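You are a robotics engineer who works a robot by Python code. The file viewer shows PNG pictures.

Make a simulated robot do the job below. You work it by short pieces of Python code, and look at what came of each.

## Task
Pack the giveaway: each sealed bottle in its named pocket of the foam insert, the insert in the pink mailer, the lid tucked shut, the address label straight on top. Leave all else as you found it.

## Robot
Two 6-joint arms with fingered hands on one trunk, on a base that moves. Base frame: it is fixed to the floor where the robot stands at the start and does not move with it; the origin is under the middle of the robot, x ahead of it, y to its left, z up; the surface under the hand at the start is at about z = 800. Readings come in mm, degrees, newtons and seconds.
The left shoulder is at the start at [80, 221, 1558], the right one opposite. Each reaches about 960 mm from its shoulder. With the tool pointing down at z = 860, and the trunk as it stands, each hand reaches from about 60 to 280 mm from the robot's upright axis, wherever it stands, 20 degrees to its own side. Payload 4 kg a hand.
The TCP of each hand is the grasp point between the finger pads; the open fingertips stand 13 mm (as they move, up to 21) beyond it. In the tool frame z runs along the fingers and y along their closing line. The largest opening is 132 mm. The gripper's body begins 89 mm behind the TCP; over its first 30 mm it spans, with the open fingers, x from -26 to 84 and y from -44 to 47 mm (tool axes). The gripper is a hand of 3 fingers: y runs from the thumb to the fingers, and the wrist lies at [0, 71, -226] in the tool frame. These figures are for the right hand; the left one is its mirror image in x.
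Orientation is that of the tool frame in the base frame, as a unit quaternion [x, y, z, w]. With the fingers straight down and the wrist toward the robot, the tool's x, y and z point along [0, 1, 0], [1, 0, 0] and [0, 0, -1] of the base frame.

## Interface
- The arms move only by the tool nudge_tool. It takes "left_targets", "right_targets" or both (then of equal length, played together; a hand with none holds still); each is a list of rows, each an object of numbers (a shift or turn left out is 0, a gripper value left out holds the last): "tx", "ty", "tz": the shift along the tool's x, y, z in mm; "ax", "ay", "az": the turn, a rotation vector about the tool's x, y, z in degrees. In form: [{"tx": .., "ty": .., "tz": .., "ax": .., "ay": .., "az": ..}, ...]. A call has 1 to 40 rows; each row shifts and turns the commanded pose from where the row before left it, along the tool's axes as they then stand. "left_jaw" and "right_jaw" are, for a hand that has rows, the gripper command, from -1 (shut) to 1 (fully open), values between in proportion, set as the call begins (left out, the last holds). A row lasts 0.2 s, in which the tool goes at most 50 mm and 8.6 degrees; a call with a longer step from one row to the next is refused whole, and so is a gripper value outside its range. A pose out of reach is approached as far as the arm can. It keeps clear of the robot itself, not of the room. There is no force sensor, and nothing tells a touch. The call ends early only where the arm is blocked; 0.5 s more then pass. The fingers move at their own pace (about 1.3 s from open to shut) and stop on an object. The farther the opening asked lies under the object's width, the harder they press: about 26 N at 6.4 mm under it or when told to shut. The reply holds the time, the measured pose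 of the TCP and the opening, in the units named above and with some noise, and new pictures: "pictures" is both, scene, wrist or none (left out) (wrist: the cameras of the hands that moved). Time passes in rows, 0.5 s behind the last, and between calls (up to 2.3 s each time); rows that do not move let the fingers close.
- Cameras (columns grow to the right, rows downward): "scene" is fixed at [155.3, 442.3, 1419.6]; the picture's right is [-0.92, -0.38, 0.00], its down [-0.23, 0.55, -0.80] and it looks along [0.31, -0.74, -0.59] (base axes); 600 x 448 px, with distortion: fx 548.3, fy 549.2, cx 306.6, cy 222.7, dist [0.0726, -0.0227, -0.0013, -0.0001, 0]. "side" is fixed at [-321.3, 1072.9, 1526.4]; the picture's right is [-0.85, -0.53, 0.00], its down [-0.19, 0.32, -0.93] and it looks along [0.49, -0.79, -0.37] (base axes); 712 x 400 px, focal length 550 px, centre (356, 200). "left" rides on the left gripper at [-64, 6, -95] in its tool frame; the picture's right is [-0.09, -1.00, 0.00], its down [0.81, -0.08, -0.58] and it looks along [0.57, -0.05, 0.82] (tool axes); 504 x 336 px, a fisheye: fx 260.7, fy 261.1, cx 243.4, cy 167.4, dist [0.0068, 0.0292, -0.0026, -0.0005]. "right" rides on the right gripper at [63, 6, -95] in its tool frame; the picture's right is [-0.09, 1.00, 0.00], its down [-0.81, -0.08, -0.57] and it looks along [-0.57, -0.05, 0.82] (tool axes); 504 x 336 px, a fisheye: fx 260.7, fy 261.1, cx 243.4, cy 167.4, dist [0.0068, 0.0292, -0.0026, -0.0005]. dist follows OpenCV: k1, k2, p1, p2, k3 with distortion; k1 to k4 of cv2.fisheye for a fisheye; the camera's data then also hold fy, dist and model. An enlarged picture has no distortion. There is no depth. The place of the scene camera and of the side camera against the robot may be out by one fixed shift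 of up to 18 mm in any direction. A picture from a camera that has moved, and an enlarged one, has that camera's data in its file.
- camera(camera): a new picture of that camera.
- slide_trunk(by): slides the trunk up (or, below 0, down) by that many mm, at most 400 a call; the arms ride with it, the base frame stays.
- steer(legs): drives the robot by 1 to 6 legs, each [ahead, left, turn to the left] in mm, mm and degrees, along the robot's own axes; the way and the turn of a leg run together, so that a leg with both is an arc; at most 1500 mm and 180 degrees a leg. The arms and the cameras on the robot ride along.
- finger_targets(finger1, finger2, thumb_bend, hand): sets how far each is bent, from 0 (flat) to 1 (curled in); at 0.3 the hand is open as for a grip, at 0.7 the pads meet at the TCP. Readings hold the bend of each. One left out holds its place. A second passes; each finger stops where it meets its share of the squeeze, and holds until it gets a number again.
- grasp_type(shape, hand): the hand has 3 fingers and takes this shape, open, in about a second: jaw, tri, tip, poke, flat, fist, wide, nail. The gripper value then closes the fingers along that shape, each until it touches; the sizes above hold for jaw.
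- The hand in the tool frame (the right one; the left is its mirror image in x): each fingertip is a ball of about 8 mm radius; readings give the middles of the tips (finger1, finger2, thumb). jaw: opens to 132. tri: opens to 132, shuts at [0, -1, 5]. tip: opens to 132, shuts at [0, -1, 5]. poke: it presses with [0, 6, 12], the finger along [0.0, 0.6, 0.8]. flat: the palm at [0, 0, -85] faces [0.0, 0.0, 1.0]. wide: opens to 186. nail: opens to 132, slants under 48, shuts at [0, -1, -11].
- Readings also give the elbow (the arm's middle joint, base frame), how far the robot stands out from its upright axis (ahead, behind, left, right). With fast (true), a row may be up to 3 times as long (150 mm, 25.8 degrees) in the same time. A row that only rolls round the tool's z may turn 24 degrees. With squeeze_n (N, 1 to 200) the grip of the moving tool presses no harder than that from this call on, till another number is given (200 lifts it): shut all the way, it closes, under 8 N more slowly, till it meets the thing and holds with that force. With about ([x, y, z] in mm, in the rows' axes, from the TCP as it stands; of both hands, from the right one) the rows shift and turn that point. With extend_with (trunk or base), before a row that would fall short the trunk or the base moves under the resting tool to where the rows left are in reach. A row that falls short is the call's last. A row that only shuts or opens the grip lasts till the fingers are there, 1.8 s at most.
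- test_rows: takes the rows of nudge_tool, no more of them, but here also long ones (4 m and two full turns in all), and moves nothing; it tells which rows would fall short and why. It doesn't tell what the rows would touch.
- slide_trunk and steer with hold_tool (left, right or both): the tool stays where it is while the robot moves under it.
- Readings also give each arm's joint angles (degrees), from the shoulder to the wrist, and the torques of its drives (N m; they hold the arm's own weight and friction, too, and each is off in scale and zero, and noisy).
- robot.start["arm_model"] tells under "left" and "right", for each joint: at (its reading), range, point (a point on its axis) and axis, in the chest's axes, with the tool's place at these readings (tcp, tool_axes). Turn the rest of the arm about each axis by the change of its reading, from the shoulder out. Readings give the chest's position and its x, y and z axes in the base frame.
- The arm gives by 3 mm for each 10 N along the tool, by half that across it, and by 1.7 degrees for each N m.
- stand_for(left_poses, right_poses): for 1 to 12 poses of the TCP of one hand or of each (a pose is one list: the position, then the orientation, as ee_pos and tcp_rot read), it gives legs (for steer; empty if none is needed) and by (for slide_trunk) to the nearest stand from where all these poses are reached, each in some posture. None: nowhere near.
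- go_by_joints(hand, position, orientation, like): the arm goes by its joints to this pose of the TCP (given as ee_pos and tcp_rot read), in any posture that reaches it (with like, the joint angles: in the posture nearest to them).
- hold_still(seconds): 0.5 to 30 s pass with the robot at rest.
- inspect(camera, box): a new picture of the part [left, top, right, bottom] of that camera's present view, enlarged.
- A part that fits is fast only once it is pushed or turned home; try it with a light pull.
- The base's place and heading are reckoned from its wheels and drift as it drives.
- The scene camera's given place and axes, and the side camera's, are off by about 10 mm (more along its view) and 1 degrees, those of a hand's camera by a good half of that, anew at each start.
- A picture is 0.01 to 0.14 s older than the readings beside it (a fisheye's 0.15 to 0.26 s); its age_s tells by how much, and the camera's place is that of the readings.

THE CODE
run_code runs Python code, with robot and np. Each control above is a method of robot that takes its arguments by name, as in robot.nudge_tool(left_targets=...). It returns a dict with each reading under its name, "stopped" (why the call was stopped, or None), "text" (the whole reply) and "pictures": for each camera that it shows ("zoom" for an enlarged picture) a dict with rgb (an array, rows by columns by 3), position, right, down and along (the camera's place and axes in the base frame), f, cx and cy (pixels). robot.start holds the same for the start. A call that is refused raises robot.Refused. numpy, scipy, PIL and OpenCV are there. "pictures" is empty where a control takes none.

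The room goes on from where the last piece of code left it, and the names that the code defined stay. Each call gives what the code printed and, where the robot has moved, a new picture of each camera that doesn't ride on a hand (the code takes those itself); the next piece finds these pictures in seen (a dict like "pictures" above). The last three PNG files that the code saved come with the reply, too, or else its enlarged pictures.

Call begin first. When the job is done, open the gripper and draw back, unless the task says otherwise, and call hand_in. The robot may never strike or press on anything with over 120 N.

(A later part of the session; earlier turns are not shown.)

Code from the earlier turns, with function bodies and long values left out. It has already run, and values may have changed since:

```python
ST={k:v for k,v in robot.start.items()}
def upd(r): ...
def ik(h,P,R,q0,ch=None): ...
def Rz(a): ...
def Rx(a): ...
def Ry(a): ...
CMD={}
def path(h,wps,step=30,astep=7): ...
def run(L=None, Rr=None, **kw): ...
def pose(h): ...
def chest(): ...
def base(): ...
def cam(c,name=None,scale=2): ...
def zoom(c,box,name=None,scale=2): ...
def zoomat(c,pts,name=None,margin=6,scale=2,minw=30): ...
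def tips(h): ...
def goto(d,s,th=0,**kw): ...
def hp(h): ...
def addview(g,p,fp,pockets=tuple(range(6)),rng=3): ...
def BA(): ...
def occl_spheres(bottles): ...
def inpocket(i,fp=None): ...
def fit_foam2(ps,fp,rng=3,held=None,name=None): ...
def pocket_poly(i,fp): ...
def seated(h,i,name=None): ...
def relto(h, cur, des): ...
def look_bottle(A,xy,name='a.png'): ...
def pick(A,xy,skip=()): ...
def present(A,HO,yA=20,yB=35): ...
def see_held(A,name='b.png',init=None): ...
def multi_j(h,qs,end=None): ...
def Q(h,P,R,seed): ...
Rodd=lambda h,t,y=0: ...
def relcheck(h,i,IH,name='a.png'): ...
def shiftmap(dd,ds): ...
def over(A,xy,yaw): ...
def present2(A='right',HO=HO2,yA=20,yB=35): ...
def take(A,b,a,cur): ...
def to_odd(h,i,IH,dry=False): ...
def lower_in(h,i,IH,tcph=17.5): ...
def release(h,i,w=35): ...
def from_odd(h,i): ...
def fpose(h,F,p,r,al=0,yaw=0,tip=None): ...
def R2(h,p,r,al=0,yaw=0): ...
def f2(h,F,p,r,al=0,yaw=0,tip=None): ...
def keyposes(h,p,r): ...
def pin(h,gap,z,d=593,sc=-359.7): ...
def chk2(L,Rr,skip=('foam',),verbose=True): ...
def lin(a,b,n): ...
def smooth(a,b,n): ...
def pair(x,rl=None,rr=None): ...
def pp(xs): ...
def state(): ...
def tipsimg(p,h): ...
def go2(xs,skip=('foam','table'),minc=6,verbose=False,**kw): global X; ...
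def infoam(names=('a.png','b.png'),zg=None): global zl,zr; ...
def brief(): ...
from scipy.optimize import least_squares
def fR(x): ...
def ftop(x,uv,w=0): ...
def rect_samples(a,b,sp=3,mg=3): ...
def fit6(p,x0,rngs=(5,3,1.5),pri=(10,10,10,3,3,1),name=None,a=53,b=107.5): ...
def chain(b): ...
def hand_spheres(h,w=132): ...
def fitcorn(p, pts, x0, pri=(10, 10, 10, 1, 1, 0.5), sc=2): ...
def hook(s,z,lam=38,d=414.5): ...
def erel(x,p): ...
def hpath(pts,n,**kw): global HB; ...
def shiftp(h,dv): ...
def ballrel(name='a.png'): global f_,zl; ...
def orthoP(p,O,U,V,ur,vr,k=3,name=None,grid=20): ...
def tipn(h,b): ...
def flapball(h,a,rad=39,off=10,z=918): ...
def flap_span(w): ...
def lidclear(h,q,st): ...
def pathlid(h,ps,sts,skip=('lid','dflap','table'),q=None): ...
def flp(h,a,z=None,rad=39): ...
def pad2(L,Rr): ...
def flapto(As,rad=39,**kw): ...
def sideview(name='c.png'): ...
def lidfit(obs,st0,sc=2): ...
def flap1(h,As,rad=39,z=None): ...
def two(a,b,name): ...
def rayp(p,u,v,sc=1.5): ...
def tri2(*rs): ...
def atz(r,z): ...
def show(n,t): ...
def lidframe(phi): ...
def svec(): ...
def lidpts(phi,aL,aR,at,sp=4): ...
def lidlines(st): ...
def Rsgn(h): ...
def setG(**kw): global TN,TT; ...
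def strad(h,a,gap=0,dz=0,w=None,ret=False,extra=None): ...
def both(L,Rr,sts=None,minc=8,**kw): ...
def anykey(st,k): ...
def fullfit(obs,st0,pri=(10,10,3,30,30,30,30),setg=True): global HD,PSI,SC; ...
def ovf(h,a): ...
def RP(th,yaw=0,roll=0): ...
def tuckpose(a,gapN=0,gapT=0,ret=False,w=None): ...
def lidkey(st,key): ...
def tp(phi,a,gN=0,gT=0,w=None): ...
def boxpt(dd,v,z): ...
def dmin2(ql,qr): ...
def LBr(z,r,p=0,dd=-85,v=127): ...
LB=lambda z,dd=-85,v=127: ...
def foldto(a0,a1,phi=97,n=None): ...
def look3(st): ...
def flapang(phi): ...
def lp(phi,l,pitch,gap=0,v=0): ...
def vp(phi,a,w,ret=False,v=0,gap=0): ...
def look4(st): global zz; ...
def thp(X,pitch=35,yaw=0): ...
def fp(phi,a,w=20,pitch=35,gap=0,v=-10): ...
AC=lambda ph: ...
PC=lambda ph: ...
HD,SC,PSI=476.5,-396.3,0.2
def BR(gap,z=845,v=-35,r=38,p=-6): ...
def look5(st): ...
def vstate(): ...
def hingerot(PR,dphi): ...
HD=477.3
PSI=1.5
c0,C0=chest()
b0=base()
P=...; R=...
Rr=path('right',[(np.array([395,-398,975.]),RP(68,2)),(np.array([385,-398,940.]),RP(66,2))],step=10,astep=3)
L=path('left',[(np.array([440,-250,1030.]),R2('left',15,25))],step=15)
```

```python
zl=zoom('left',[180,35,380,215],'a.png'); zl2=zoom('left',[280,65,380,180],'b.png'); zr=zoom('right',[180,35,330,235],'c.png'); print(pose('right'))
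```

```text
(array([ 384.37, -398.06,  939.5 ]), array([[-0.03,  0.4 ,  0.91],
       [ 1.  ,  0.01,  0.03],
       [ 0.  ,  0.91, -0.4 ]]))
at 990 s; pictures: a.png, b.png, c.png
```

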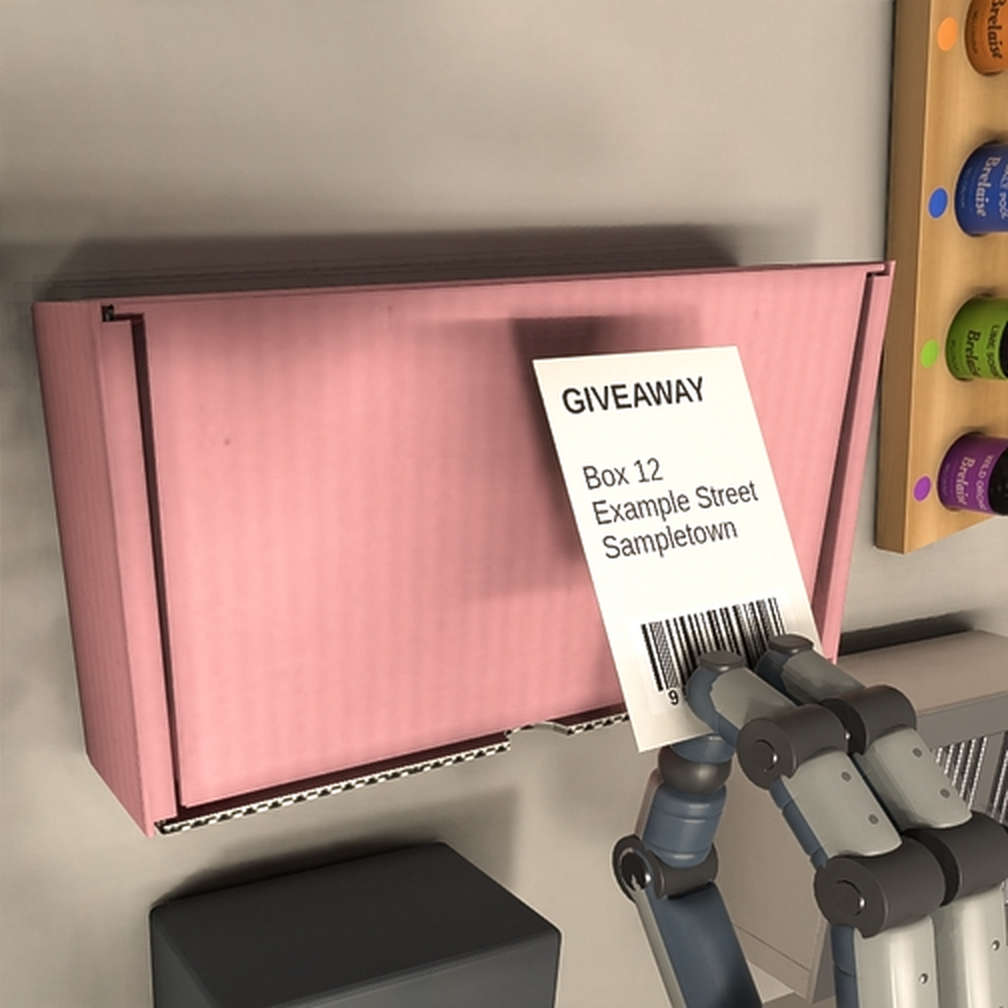

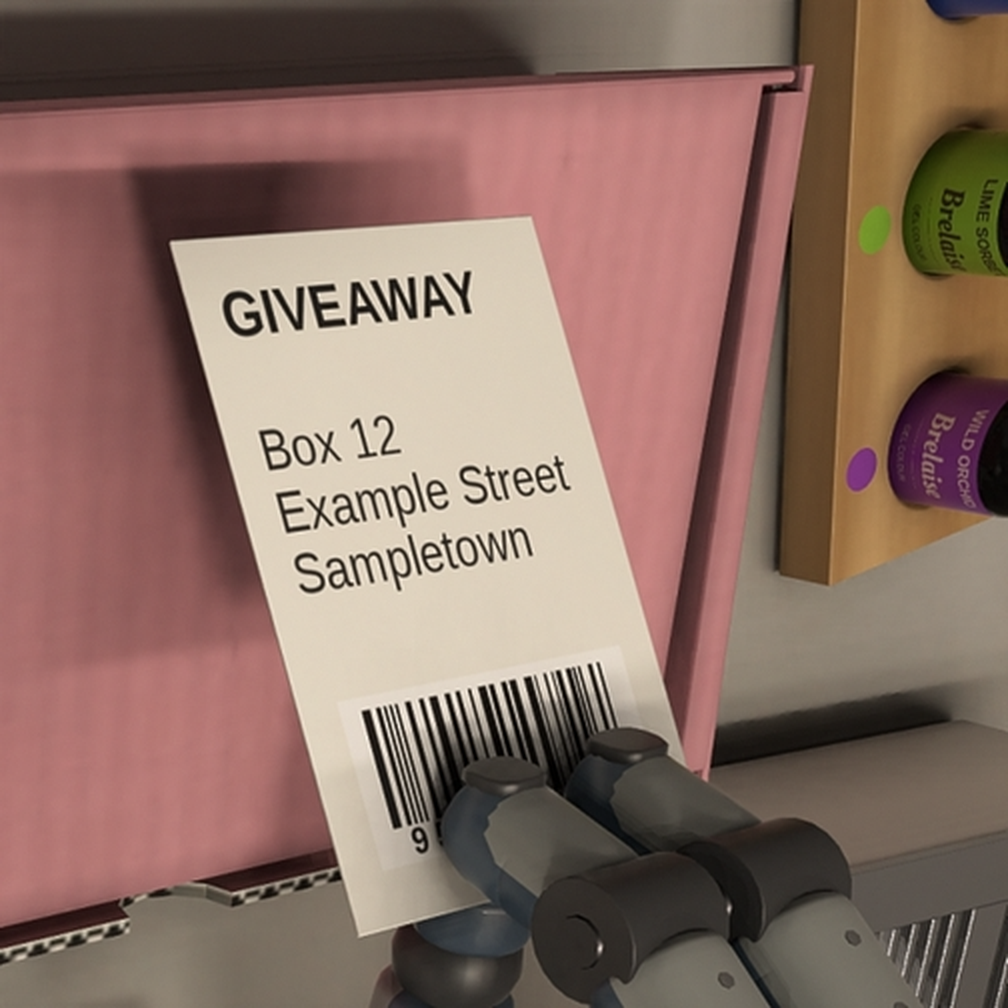

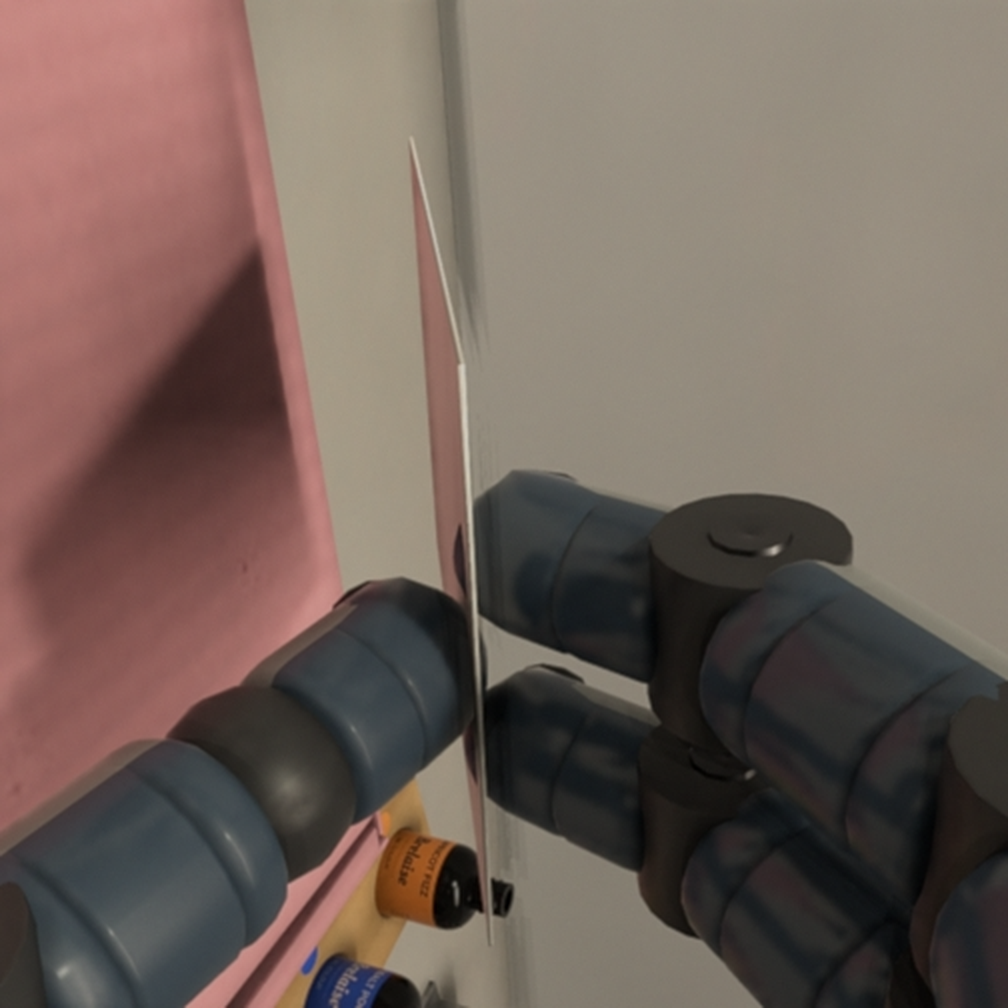

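```python
LL,LW=95.0,66.0
LC={'TL':(LL/2,LW/2),'TR':(LL/2,-LW/2),'BL':(-LL/2,LW/2),'BR':(-LL/2,-LW/2)}
def labR(x): return Rz(x[3])@Ry(x[4])@Rx(x[5])
def labpt(x,k): return x[:3]+labR(x)@np.array([*LC[k],0])
def rres(p,uv,X):
    c,d=rayp(p,uv[0],uv[1],2); v=X-c; w=v-d*(v@d); return [w@np.array(p['right']),w@np.array(p['down'])]
def fitlabel(obs,x0):
    r=least_squares(lambda x:np.concatenate([rres(p,uv,labpt(x,k)) for p,k,uv in obs]),np.array(x0,float))
    print('label',r.x.round(1),'res',r.fun.round(1).tolist()); print({k:labpt(r.x,k).round(1).tolist() for k in LC}); return r.x
def fitbox(obs):
    global HD,SC,PSI
    def res(y):
        return np.concatenate([rres(p,uv,np.array([y[0],y[1],0])+Rz(y[2])@np.array(X,float)) for p,X,uv in obs])
    r=least_squares(res,[HD,SC,PSI]); HD,SC,PSI=r.x; print('box',r.x.round(1),'res',r.fun.round(1).tolist())
LX=fitlabel([(zl2,'TL',(170,241)),(zl2,'TR',(531,217)),(zl2,'BL',(358,936)),(zr,'TL',(411,137)),(zr,'BL',(462,364)),(zr,'BR',(490,946))],[420,-398,920,2,27,0])
for uv in ((101,302),(150,837),(896,261),(186,806)): print(uv,atz(rayp(zl,*uv,2),860).round(1))
for uv in ((813,66),(708,781)): print(uv,atz(rayp(zl2,*uv,2),860).round(1))
fitbox([(zl,(2,129,860),(101,302)),(zl,(-133,129,860),(150,837)),(zl,(2,-129,860),(896,261)),(zl2,(-133,-129,860),(708,781))])
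```

```text
label [ 423.8 -396.3  919.1    1.8   28.4    2.2] res [0.0, -0.0, -0.1, -0.0, -0.1, 0.1, 0.0, 0.1, 0.0, 0.0, 0.0, -0.0]
{'TL': [465.2, -362.1, 897.7], 'TR': [466.0, -428.0, 895.4], 'BL': [381.6, -364.6, 942.8], 'BR': [382.5, -430.6, 940.6]}
(101, 302) [ 479.2 -269.8  860. ]
(150, 837) [ 343.6 -272.4  860. ]
(896, 261) [ 487.1 -528.1  860. ]
(186, 806) [ 350.6 -283.2  860. ]
(813, 66) [ 487.  -527.7  860. ]
(708, 781) [ 352.9 -532.4  860. ]
box [ 481.2 -398.3    1.8] res [-0.5, 0.1, 1.1, -0.7, -0.5, -0.3, -0.6, 0.6]
at 990 s; pictures: none, as the robot has not moved
```

```python
Pm,Rm=pose('right'); Pc,Rc=CMD['right']
GL=(Rc.T@(LX[:3]-Pc),Rc.T@labR(LX))      # label in commanded tool frame
def labpose(dz,pitch=28.4,dd=-17.5,v=0):
    RLb=Rz(PSI)@Ry(pitch); c=boxpt(dd,v,861.1+dz)-RLb@np.array([LL/2,0,0]); R=RLb@GL[1].T; return c-R@GL[0],R
P,R=labpose(-1.5); q,e=ik('right',P,R,ST['right_joint angles']); print(P,e,{k:round(v,1) for k,v in lidclear('right',q,(0,93,93,90)).items()})
both(None,path('right',[labpose(20),labpose(4)],step=5,astep=1.5),skip=('box',))
def labview(st=None):
    p=cam('left'); 
    zl2=zoomat('left',[boxpt(5,45,860),boxpt(5,-60,860),boxpt(-120,45,905),boxpt(-120,-60,905)],'a.png',margin=3)
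    zr=zoom('right',[180,35,330,235],'b.png')
    zs=zoomat('side',[[340,-340,860],[490,-340,860],[340,-450,930],[490,-450,930]],'c.png'); return zl2,zr,zs
zl2,zr,zs=labview()
```

```text
[ 383.14 -401.91  903.13] 1.6982963442063252e-13 {'panel': 10.9, 'fL': 104.9, 'fR': 104.9, 'tuck': 11.1}
at 993 s; pictures: scene, side, a.png, b.png, c.png
```

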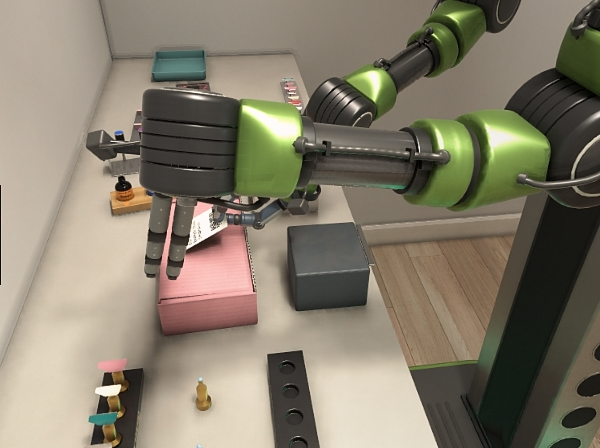

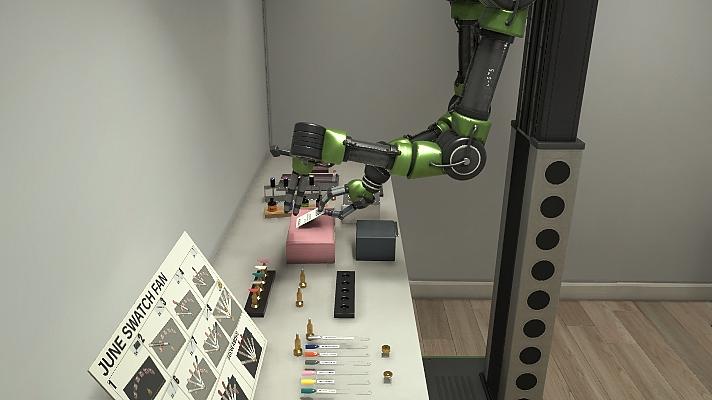

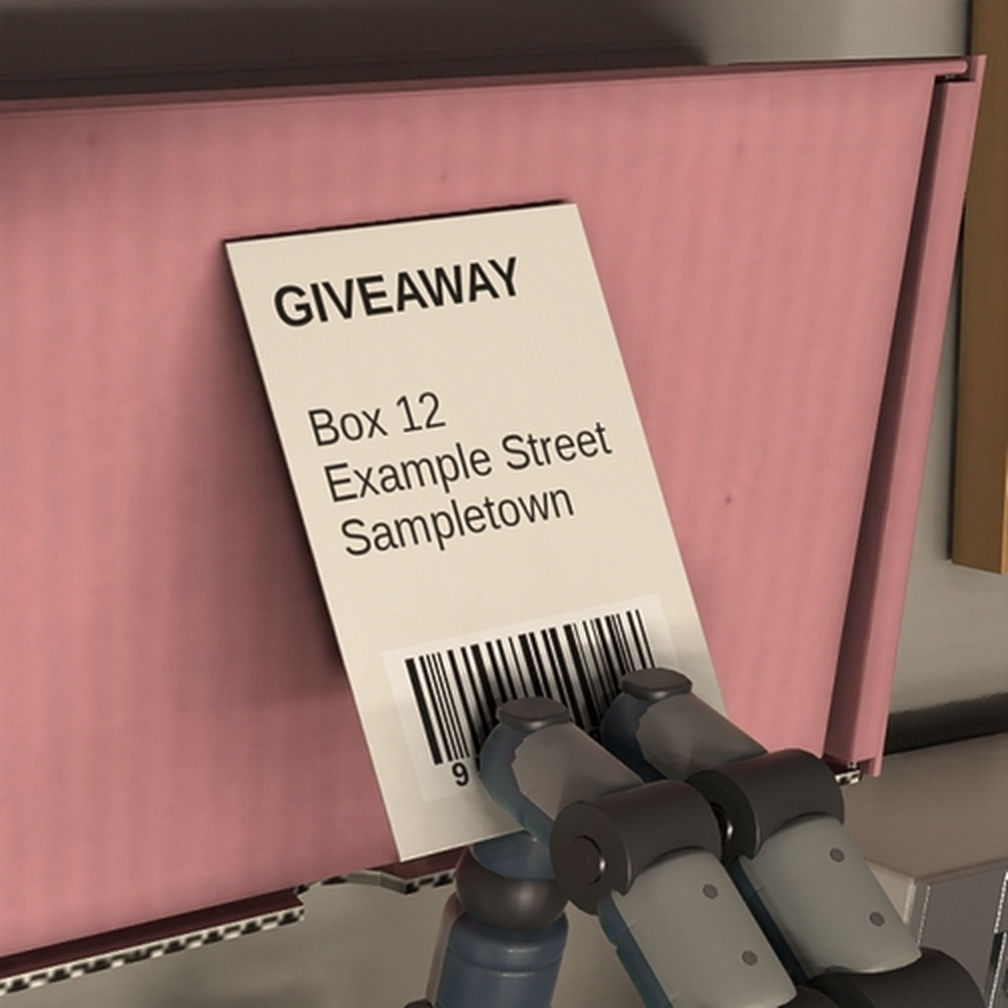

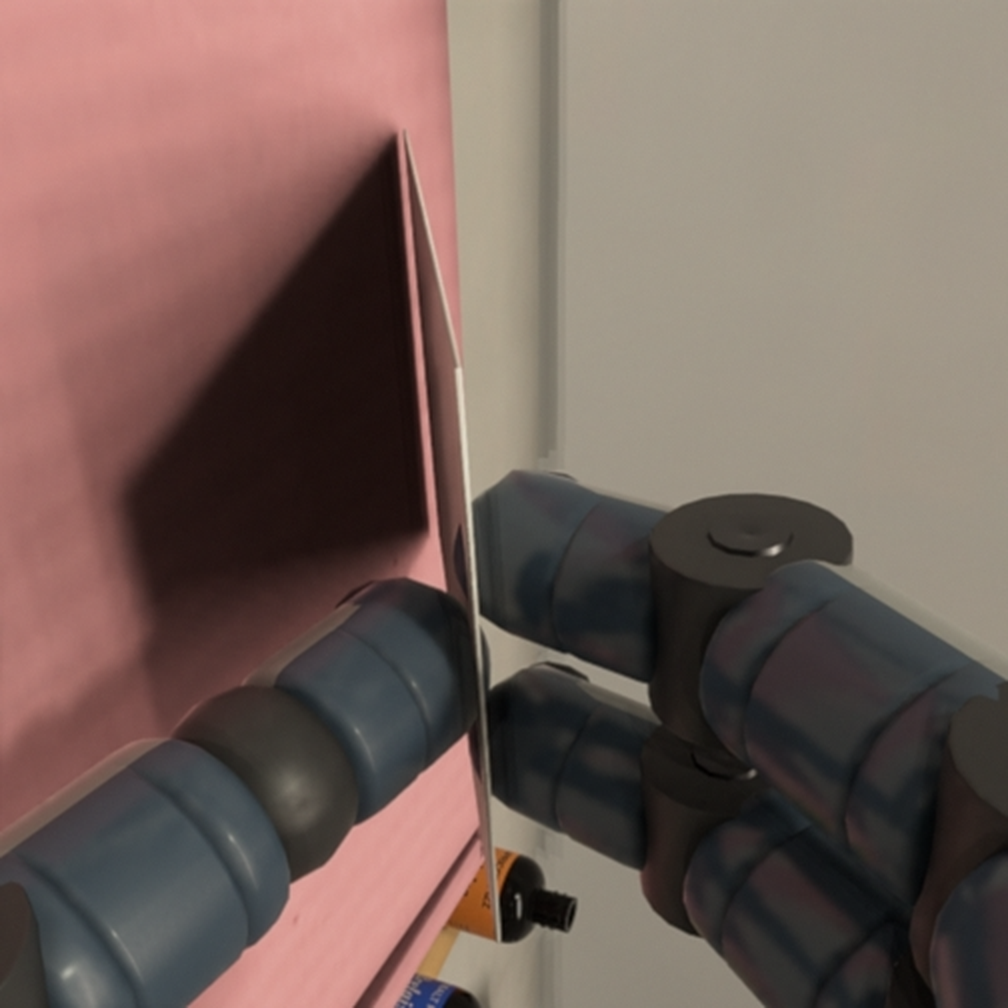

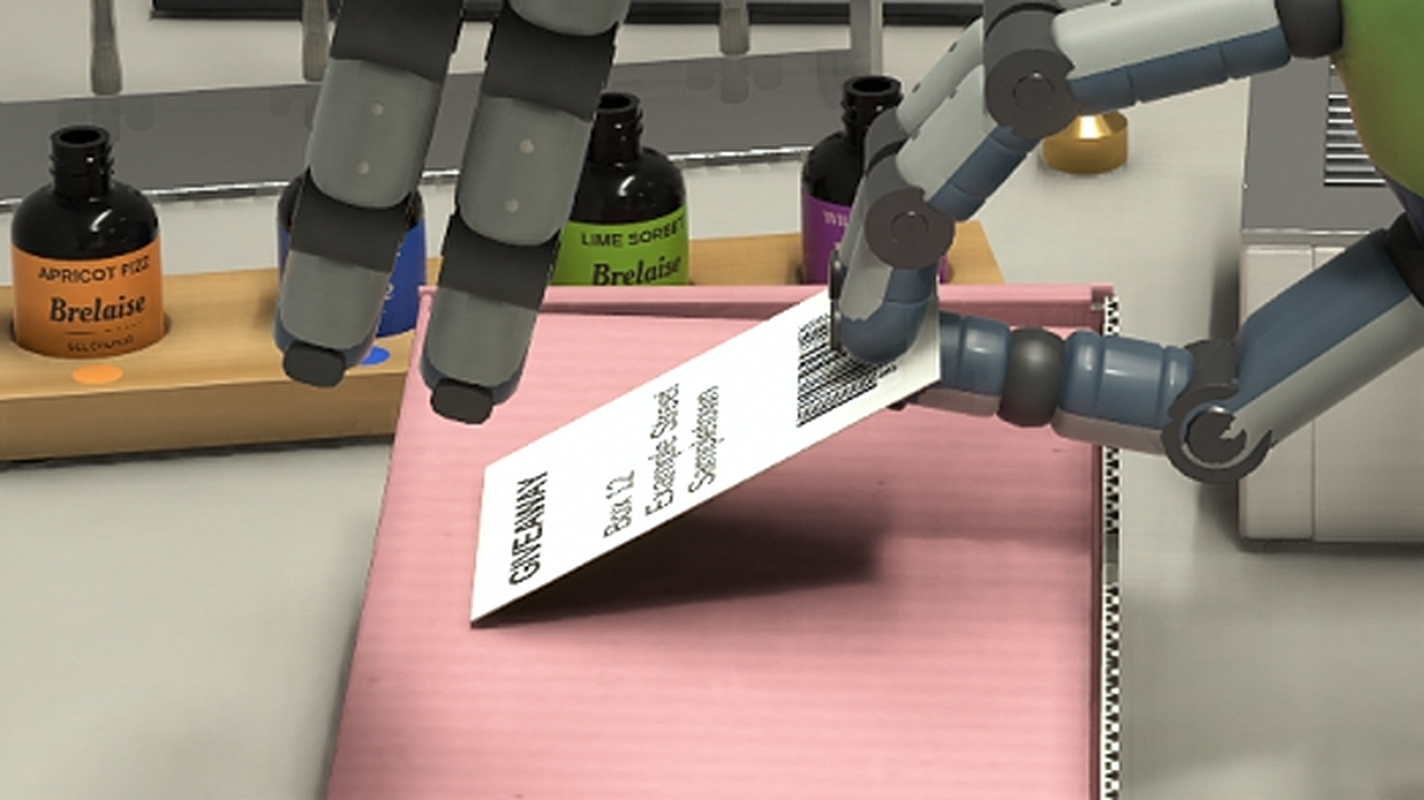

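```python
LX=fitlabel([(zl2,'TL',(225,242)),(zl2,'TR',(577,204)),(zl2,'BL',(400,861)),(zr,'TL',(404,129)),(zr,'BL',(459,367)),(zr,'BR',(499,941))],LX)
for uv in ((986,54),(882,776),(0,104)): print(uv,atz(rayp(zl2,*uv,2),860).round(1))
print(pose('right')[0]-CMD['right'][0],ST['right_fingertips'])
```

```text
label [ 421.8 -400.6  886.8    2.5   28.7   -1.2] res [-0.1, 0.2, -0.4, -0.0, -0.6, -0.2, 0.4, 0.3, 0.1, 0.3, 0.2, 0.3]
{'TL': [461.6, -365.8, 863.4], 'TR': [465.2, -431.7, 864.6], 'BL': [378.4, -369.4, 909.1], 'BR': [381.9, -435.3, 910.2]}
(986, 54) [ 487.3 -527.7  860. ]
(882, 776) [ 351.3 -533.   860. ]
(0, 104) [ 481.3 -330.1  860. ]
[ 0.58 -1.39  0.37] [[11.3, 7.2, 4.5], [-12.3, 6.5, 4.9], [0.0, -6.3, 4.8]]
at 993 s; pictures: none, as the robot has not moved
```

```python
Pc,Rc=CMD['right']; M=Rz(-0.7); c=LX[:3]; P1=c+M@(Pc-c); R1=M@Rc
both(None,path('right',[(P1,R1),(P1+np.array([0,0,-3.0]),R1),(P1+Rz(PSI)@np.array([-3.1,0,-9.2]),R1)],step=1.5),sts=(0,93,93,90),skip=('box',))
print(pose('right')[0]-CMD['right'][0],ST['right_fingertips'])
zl2,zr,zs=labview()
```

```text
right ik 0.0 q [-36. -13.   0.  92. -18. -58.  40.] {'box': (4, 7), 'panel': (7, 7), 'tuck': (7, 7), 'printer': (11, 7), 'fL': (103, 7), 'fR': (104, 7)}
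[-0.06 -0.03 -0.23] [[11.3, 7.2, 4.5], [-12.3, 6.5, 4.9], [0.0, -6.3, 4.8]]
at 996 s; pictures: scene, side, a.png, b.png, c.png
```

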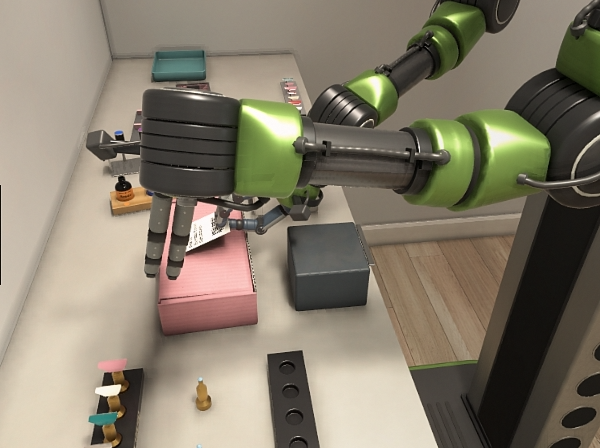

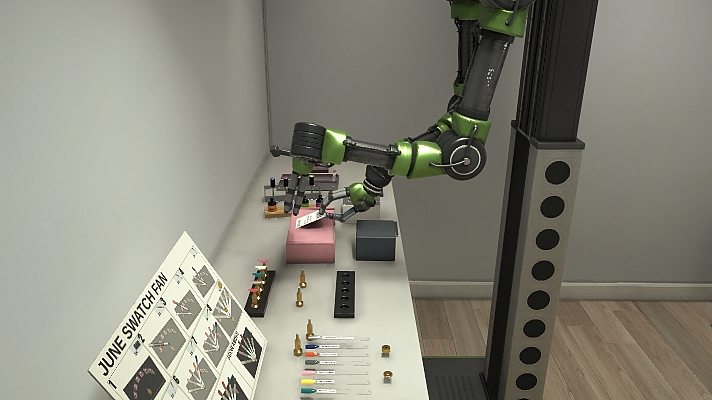

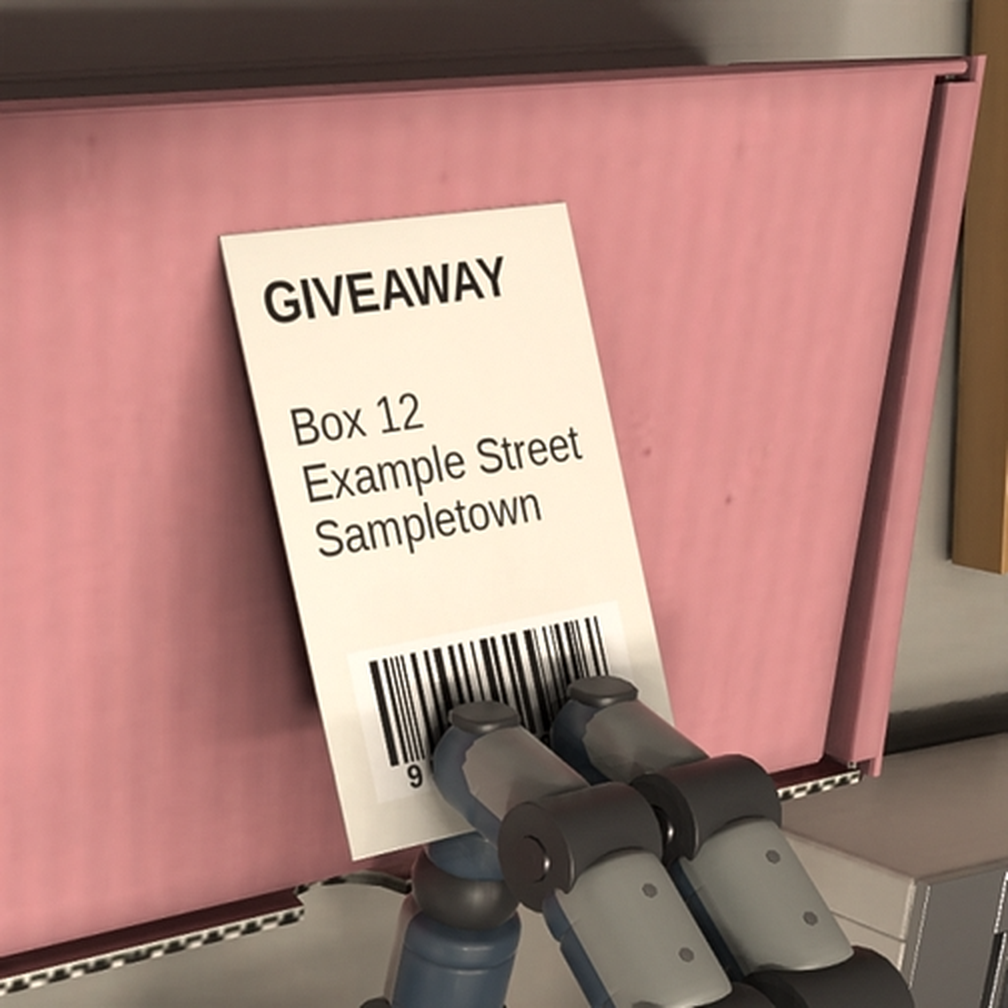

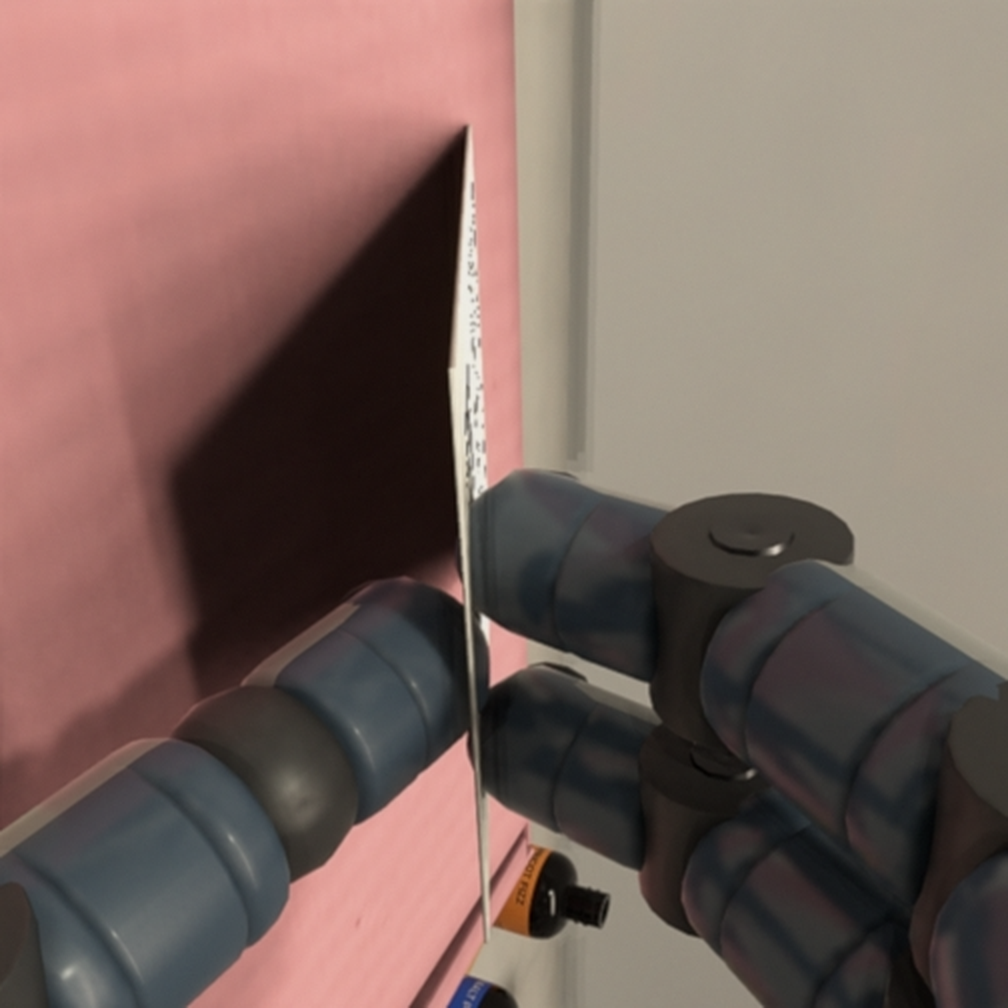

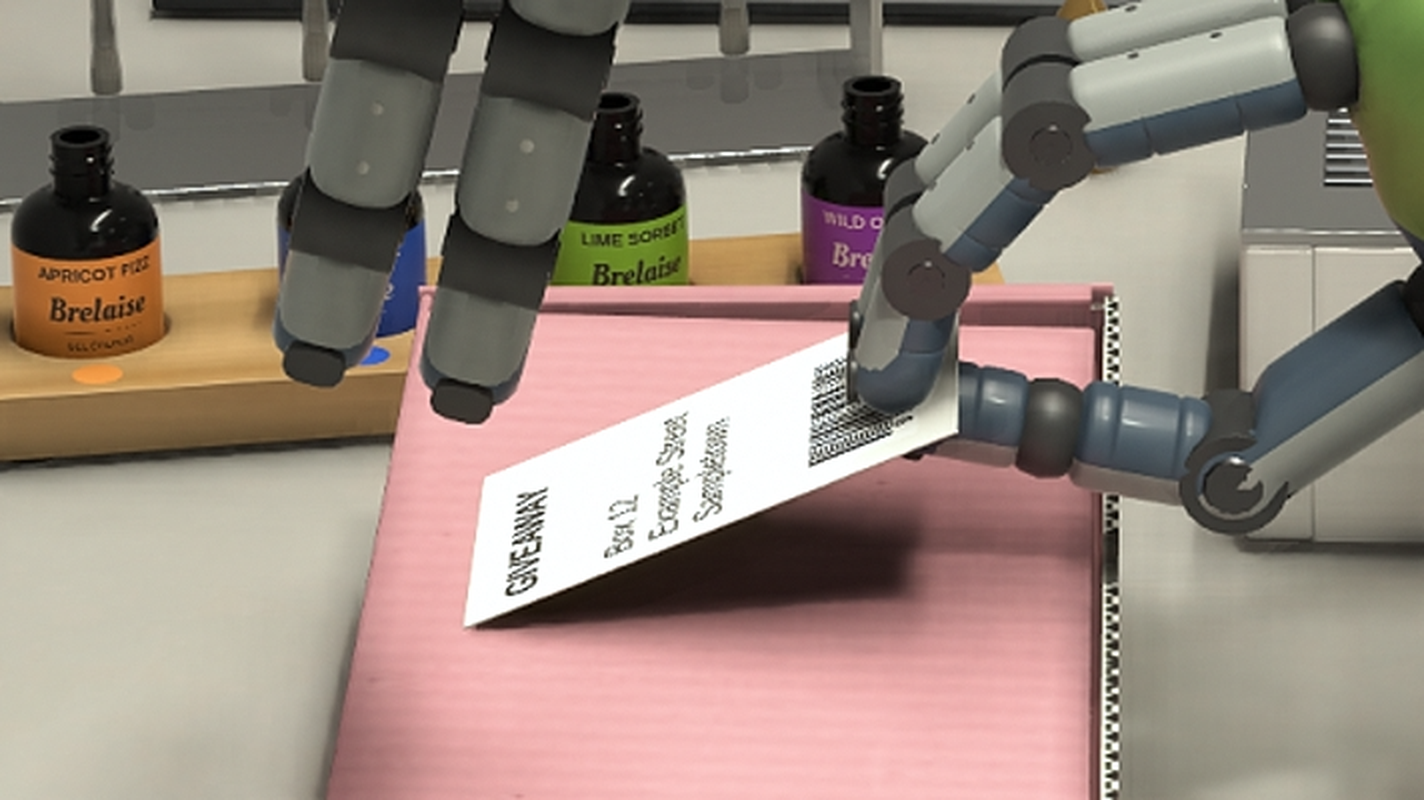

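```python
LX=fitlabel([(zl2,'TL',(219,237)),(zl2,'TR',(566,203)),(zl2,'BL',(353,861)),(zr,'TL',(468,126)),(zr,'BL',(451,368)),(zr,'BR',(487,943))],LX)
a,b=atz(rayp(zl2,219,237,2),861.3),atz(rayp(zl2,566,203,2),861.3); print(a,b,np.degrees(np.arctan2(b[0]-a[0],a[1]-b[1])))
E=(labpt(LX,'TL')+labpt(LX,'TR'))/2; Rl=labR(LX)
HOLD=E-Rl[:,0]*8+Rl[:,2]*8.2; print(E,HOLD,ST['left_fingertips'])
TF2=np.array(ST['left_fingertips'][1],float)
def LH(X): R=R2('left',10,22,0,PSI); return np.array(X,float)-R@TF2,R
L=path('left',[LH(HOLD+[12,30,80]),LH(HOLD+[6,0,30]),LH(HOLD+[1,0,6])],step=12)
both(L,None,sts=(0,93,93,90),skip=('box',)); print(tips('left'))
cam('left','a.png'); zr=zoom('right',[180,10,340,235],'b.png'); zs=zoomat('side',[[340,-340,860],[490,-340,860],[340,-450,930],[490,-450,930]],'c.png')
```

```text
label [ 420.2 -400.3  881.6    2.3   23.    -0.3] res [0.2, -0.0, 0.2, 0.0, 0.2, 0.0, -0.2, -0.3, -0.0, -0.1, -0.1, -0.1]
{'TL': [462.5, -365.5, 862.9], 'TR': [465.3, -431.5, 863.2], 'BL': [375.2, -369.0, 900.0], 'BR': [377.9, -435.0, 900.3]}
[ 462.43 -366.3   861.3 ] [ 465.2  -432.96  861.3 ] 2.382483144563335
[ 463.93 -398.51  863.02] [ 459.77 -398.64  873.7 ] [[-11.7, 73.9, 6.6], [11.8, 73.7, 5.5], [0.1, -82.9, 0.6]]
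left ik 0.0 q [-23.  20.   0.  59.  64. -58.  82.] {'box': (9, 24), 'panel': (10, 24), 'fR': (87, 24), 'openb2': (94, 24), 'fL': (100, 10), 'tuck': (100, 24)}
[[ 484.18 -398.27  882.2 ]
 [ 460.84 -398.73  879.25]
 [ 465.68 -541.72  944.18]]
at 1002 s; pictures: scene, side, a.png, b.png, c.png
```

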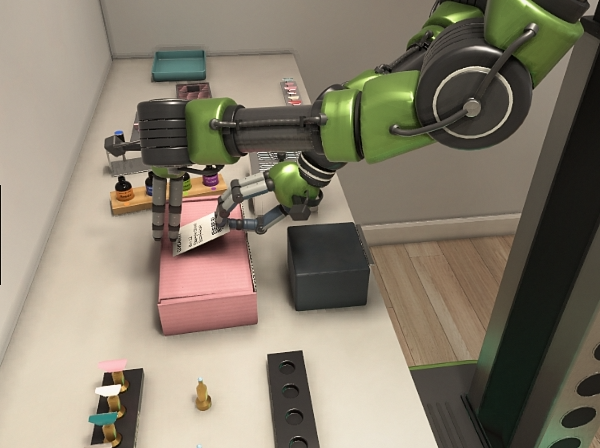

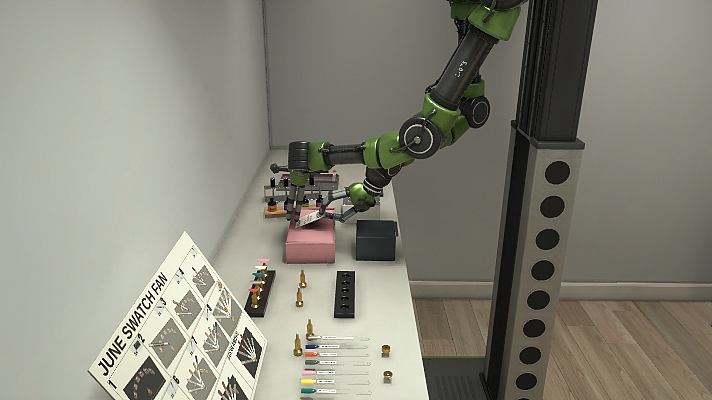

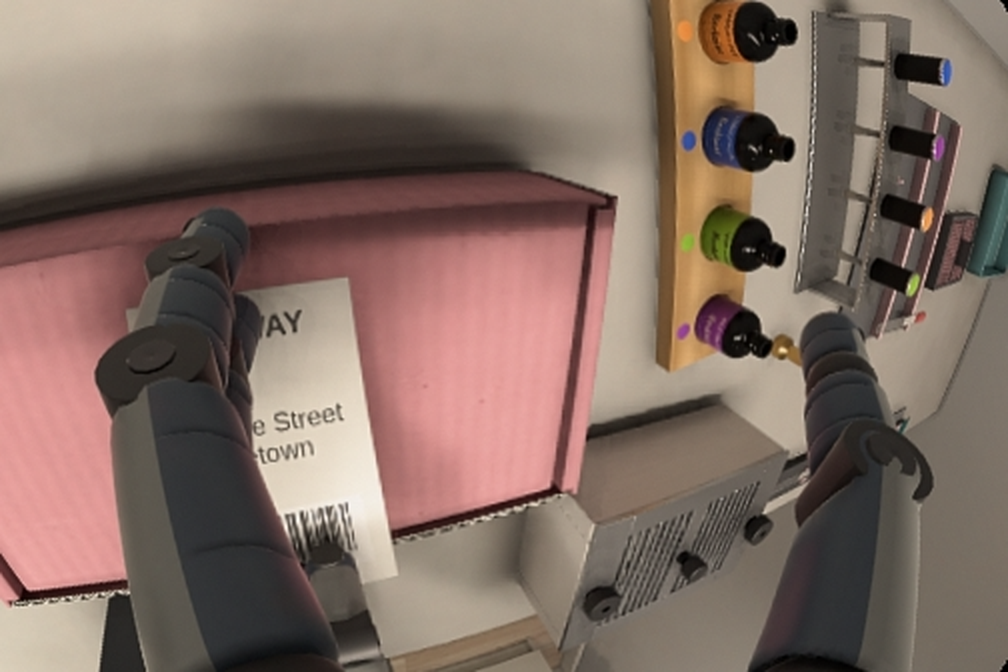

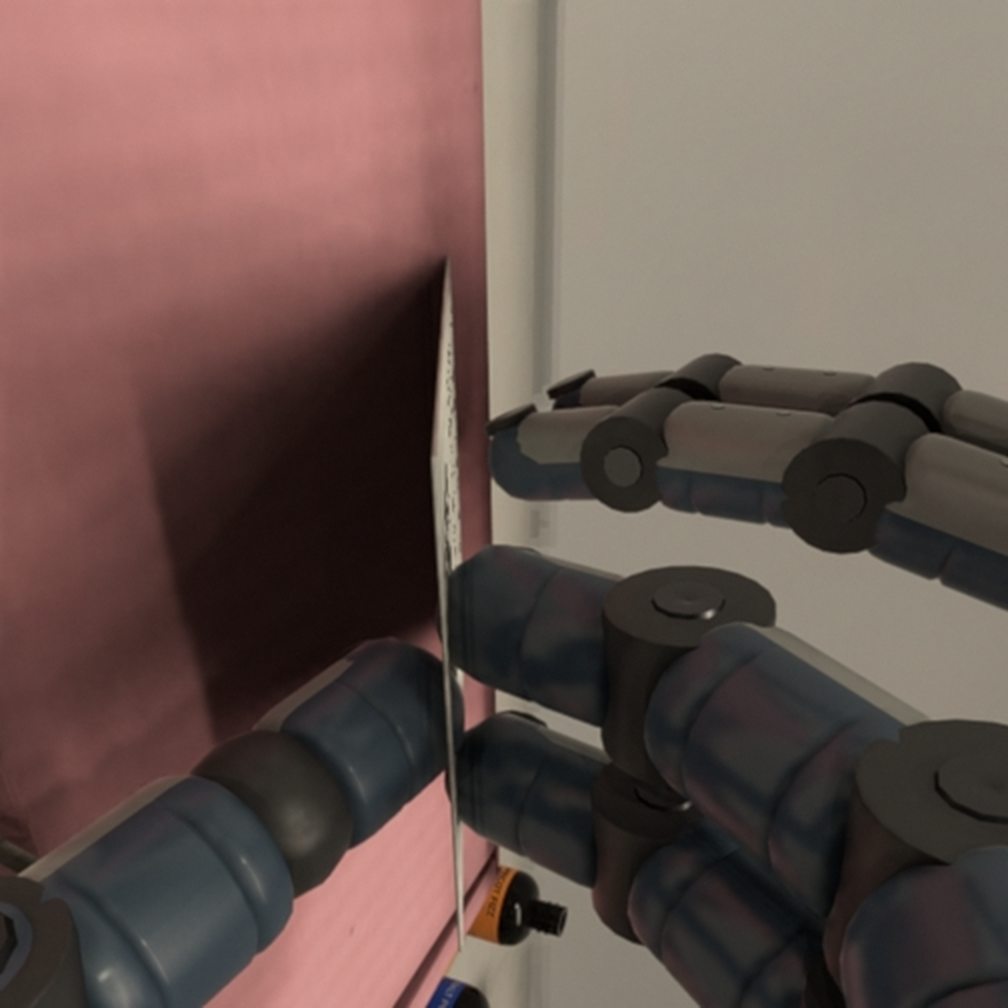

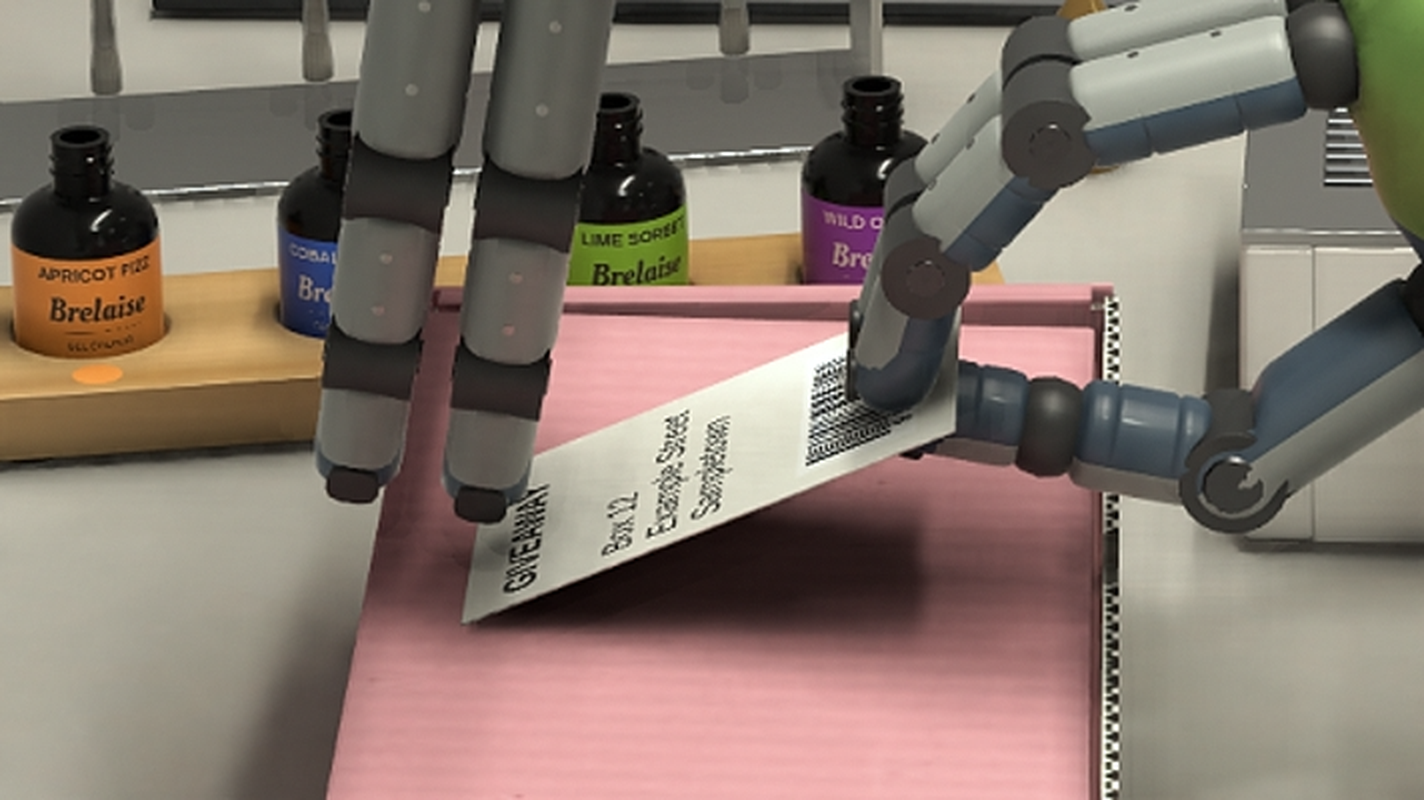

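```python
for dz in (1.5,-0.5,-2):
    run(path('left',[LH(HOLD+[0,0,dz])],step=1.5),None); upd(robot.hold_still(seconds=0.5))
    print(dz,(pose('left')[0]-CMD['left'][0]).round(1),tips('left')[1].round(1),ST['left_joint torques'])
zr=zoom('right',[180,10,340,235],'b.png'); zs=zoomat('side',[[340,-340,860],[490,-340,860],[340,-450,930],[490,-450,930]],'c.png')
```

```text
1.5 [ 0.6 -0.6 -0.6] [ 460.5 -399.3  874.5] [-1.07, 14.43, -0.22, 6.99, 0.76, 0.15, -0.09]
-0.5 [ 2.  -0.  -0.4] [ 461.7 -397.2  874.5] [-1.36, 12.71, 0.16, 6.22, 0.86, -0.22, 0.12]
-2 [ 1.7 -0.2  1.8] [ 461.6 -396.5  873.5] [-1.72, 11.55, 0.0, 5.77, 0.63, -0.12, 0.16]
at 1006 s; pictures: scene, side, b.png, c.png
```

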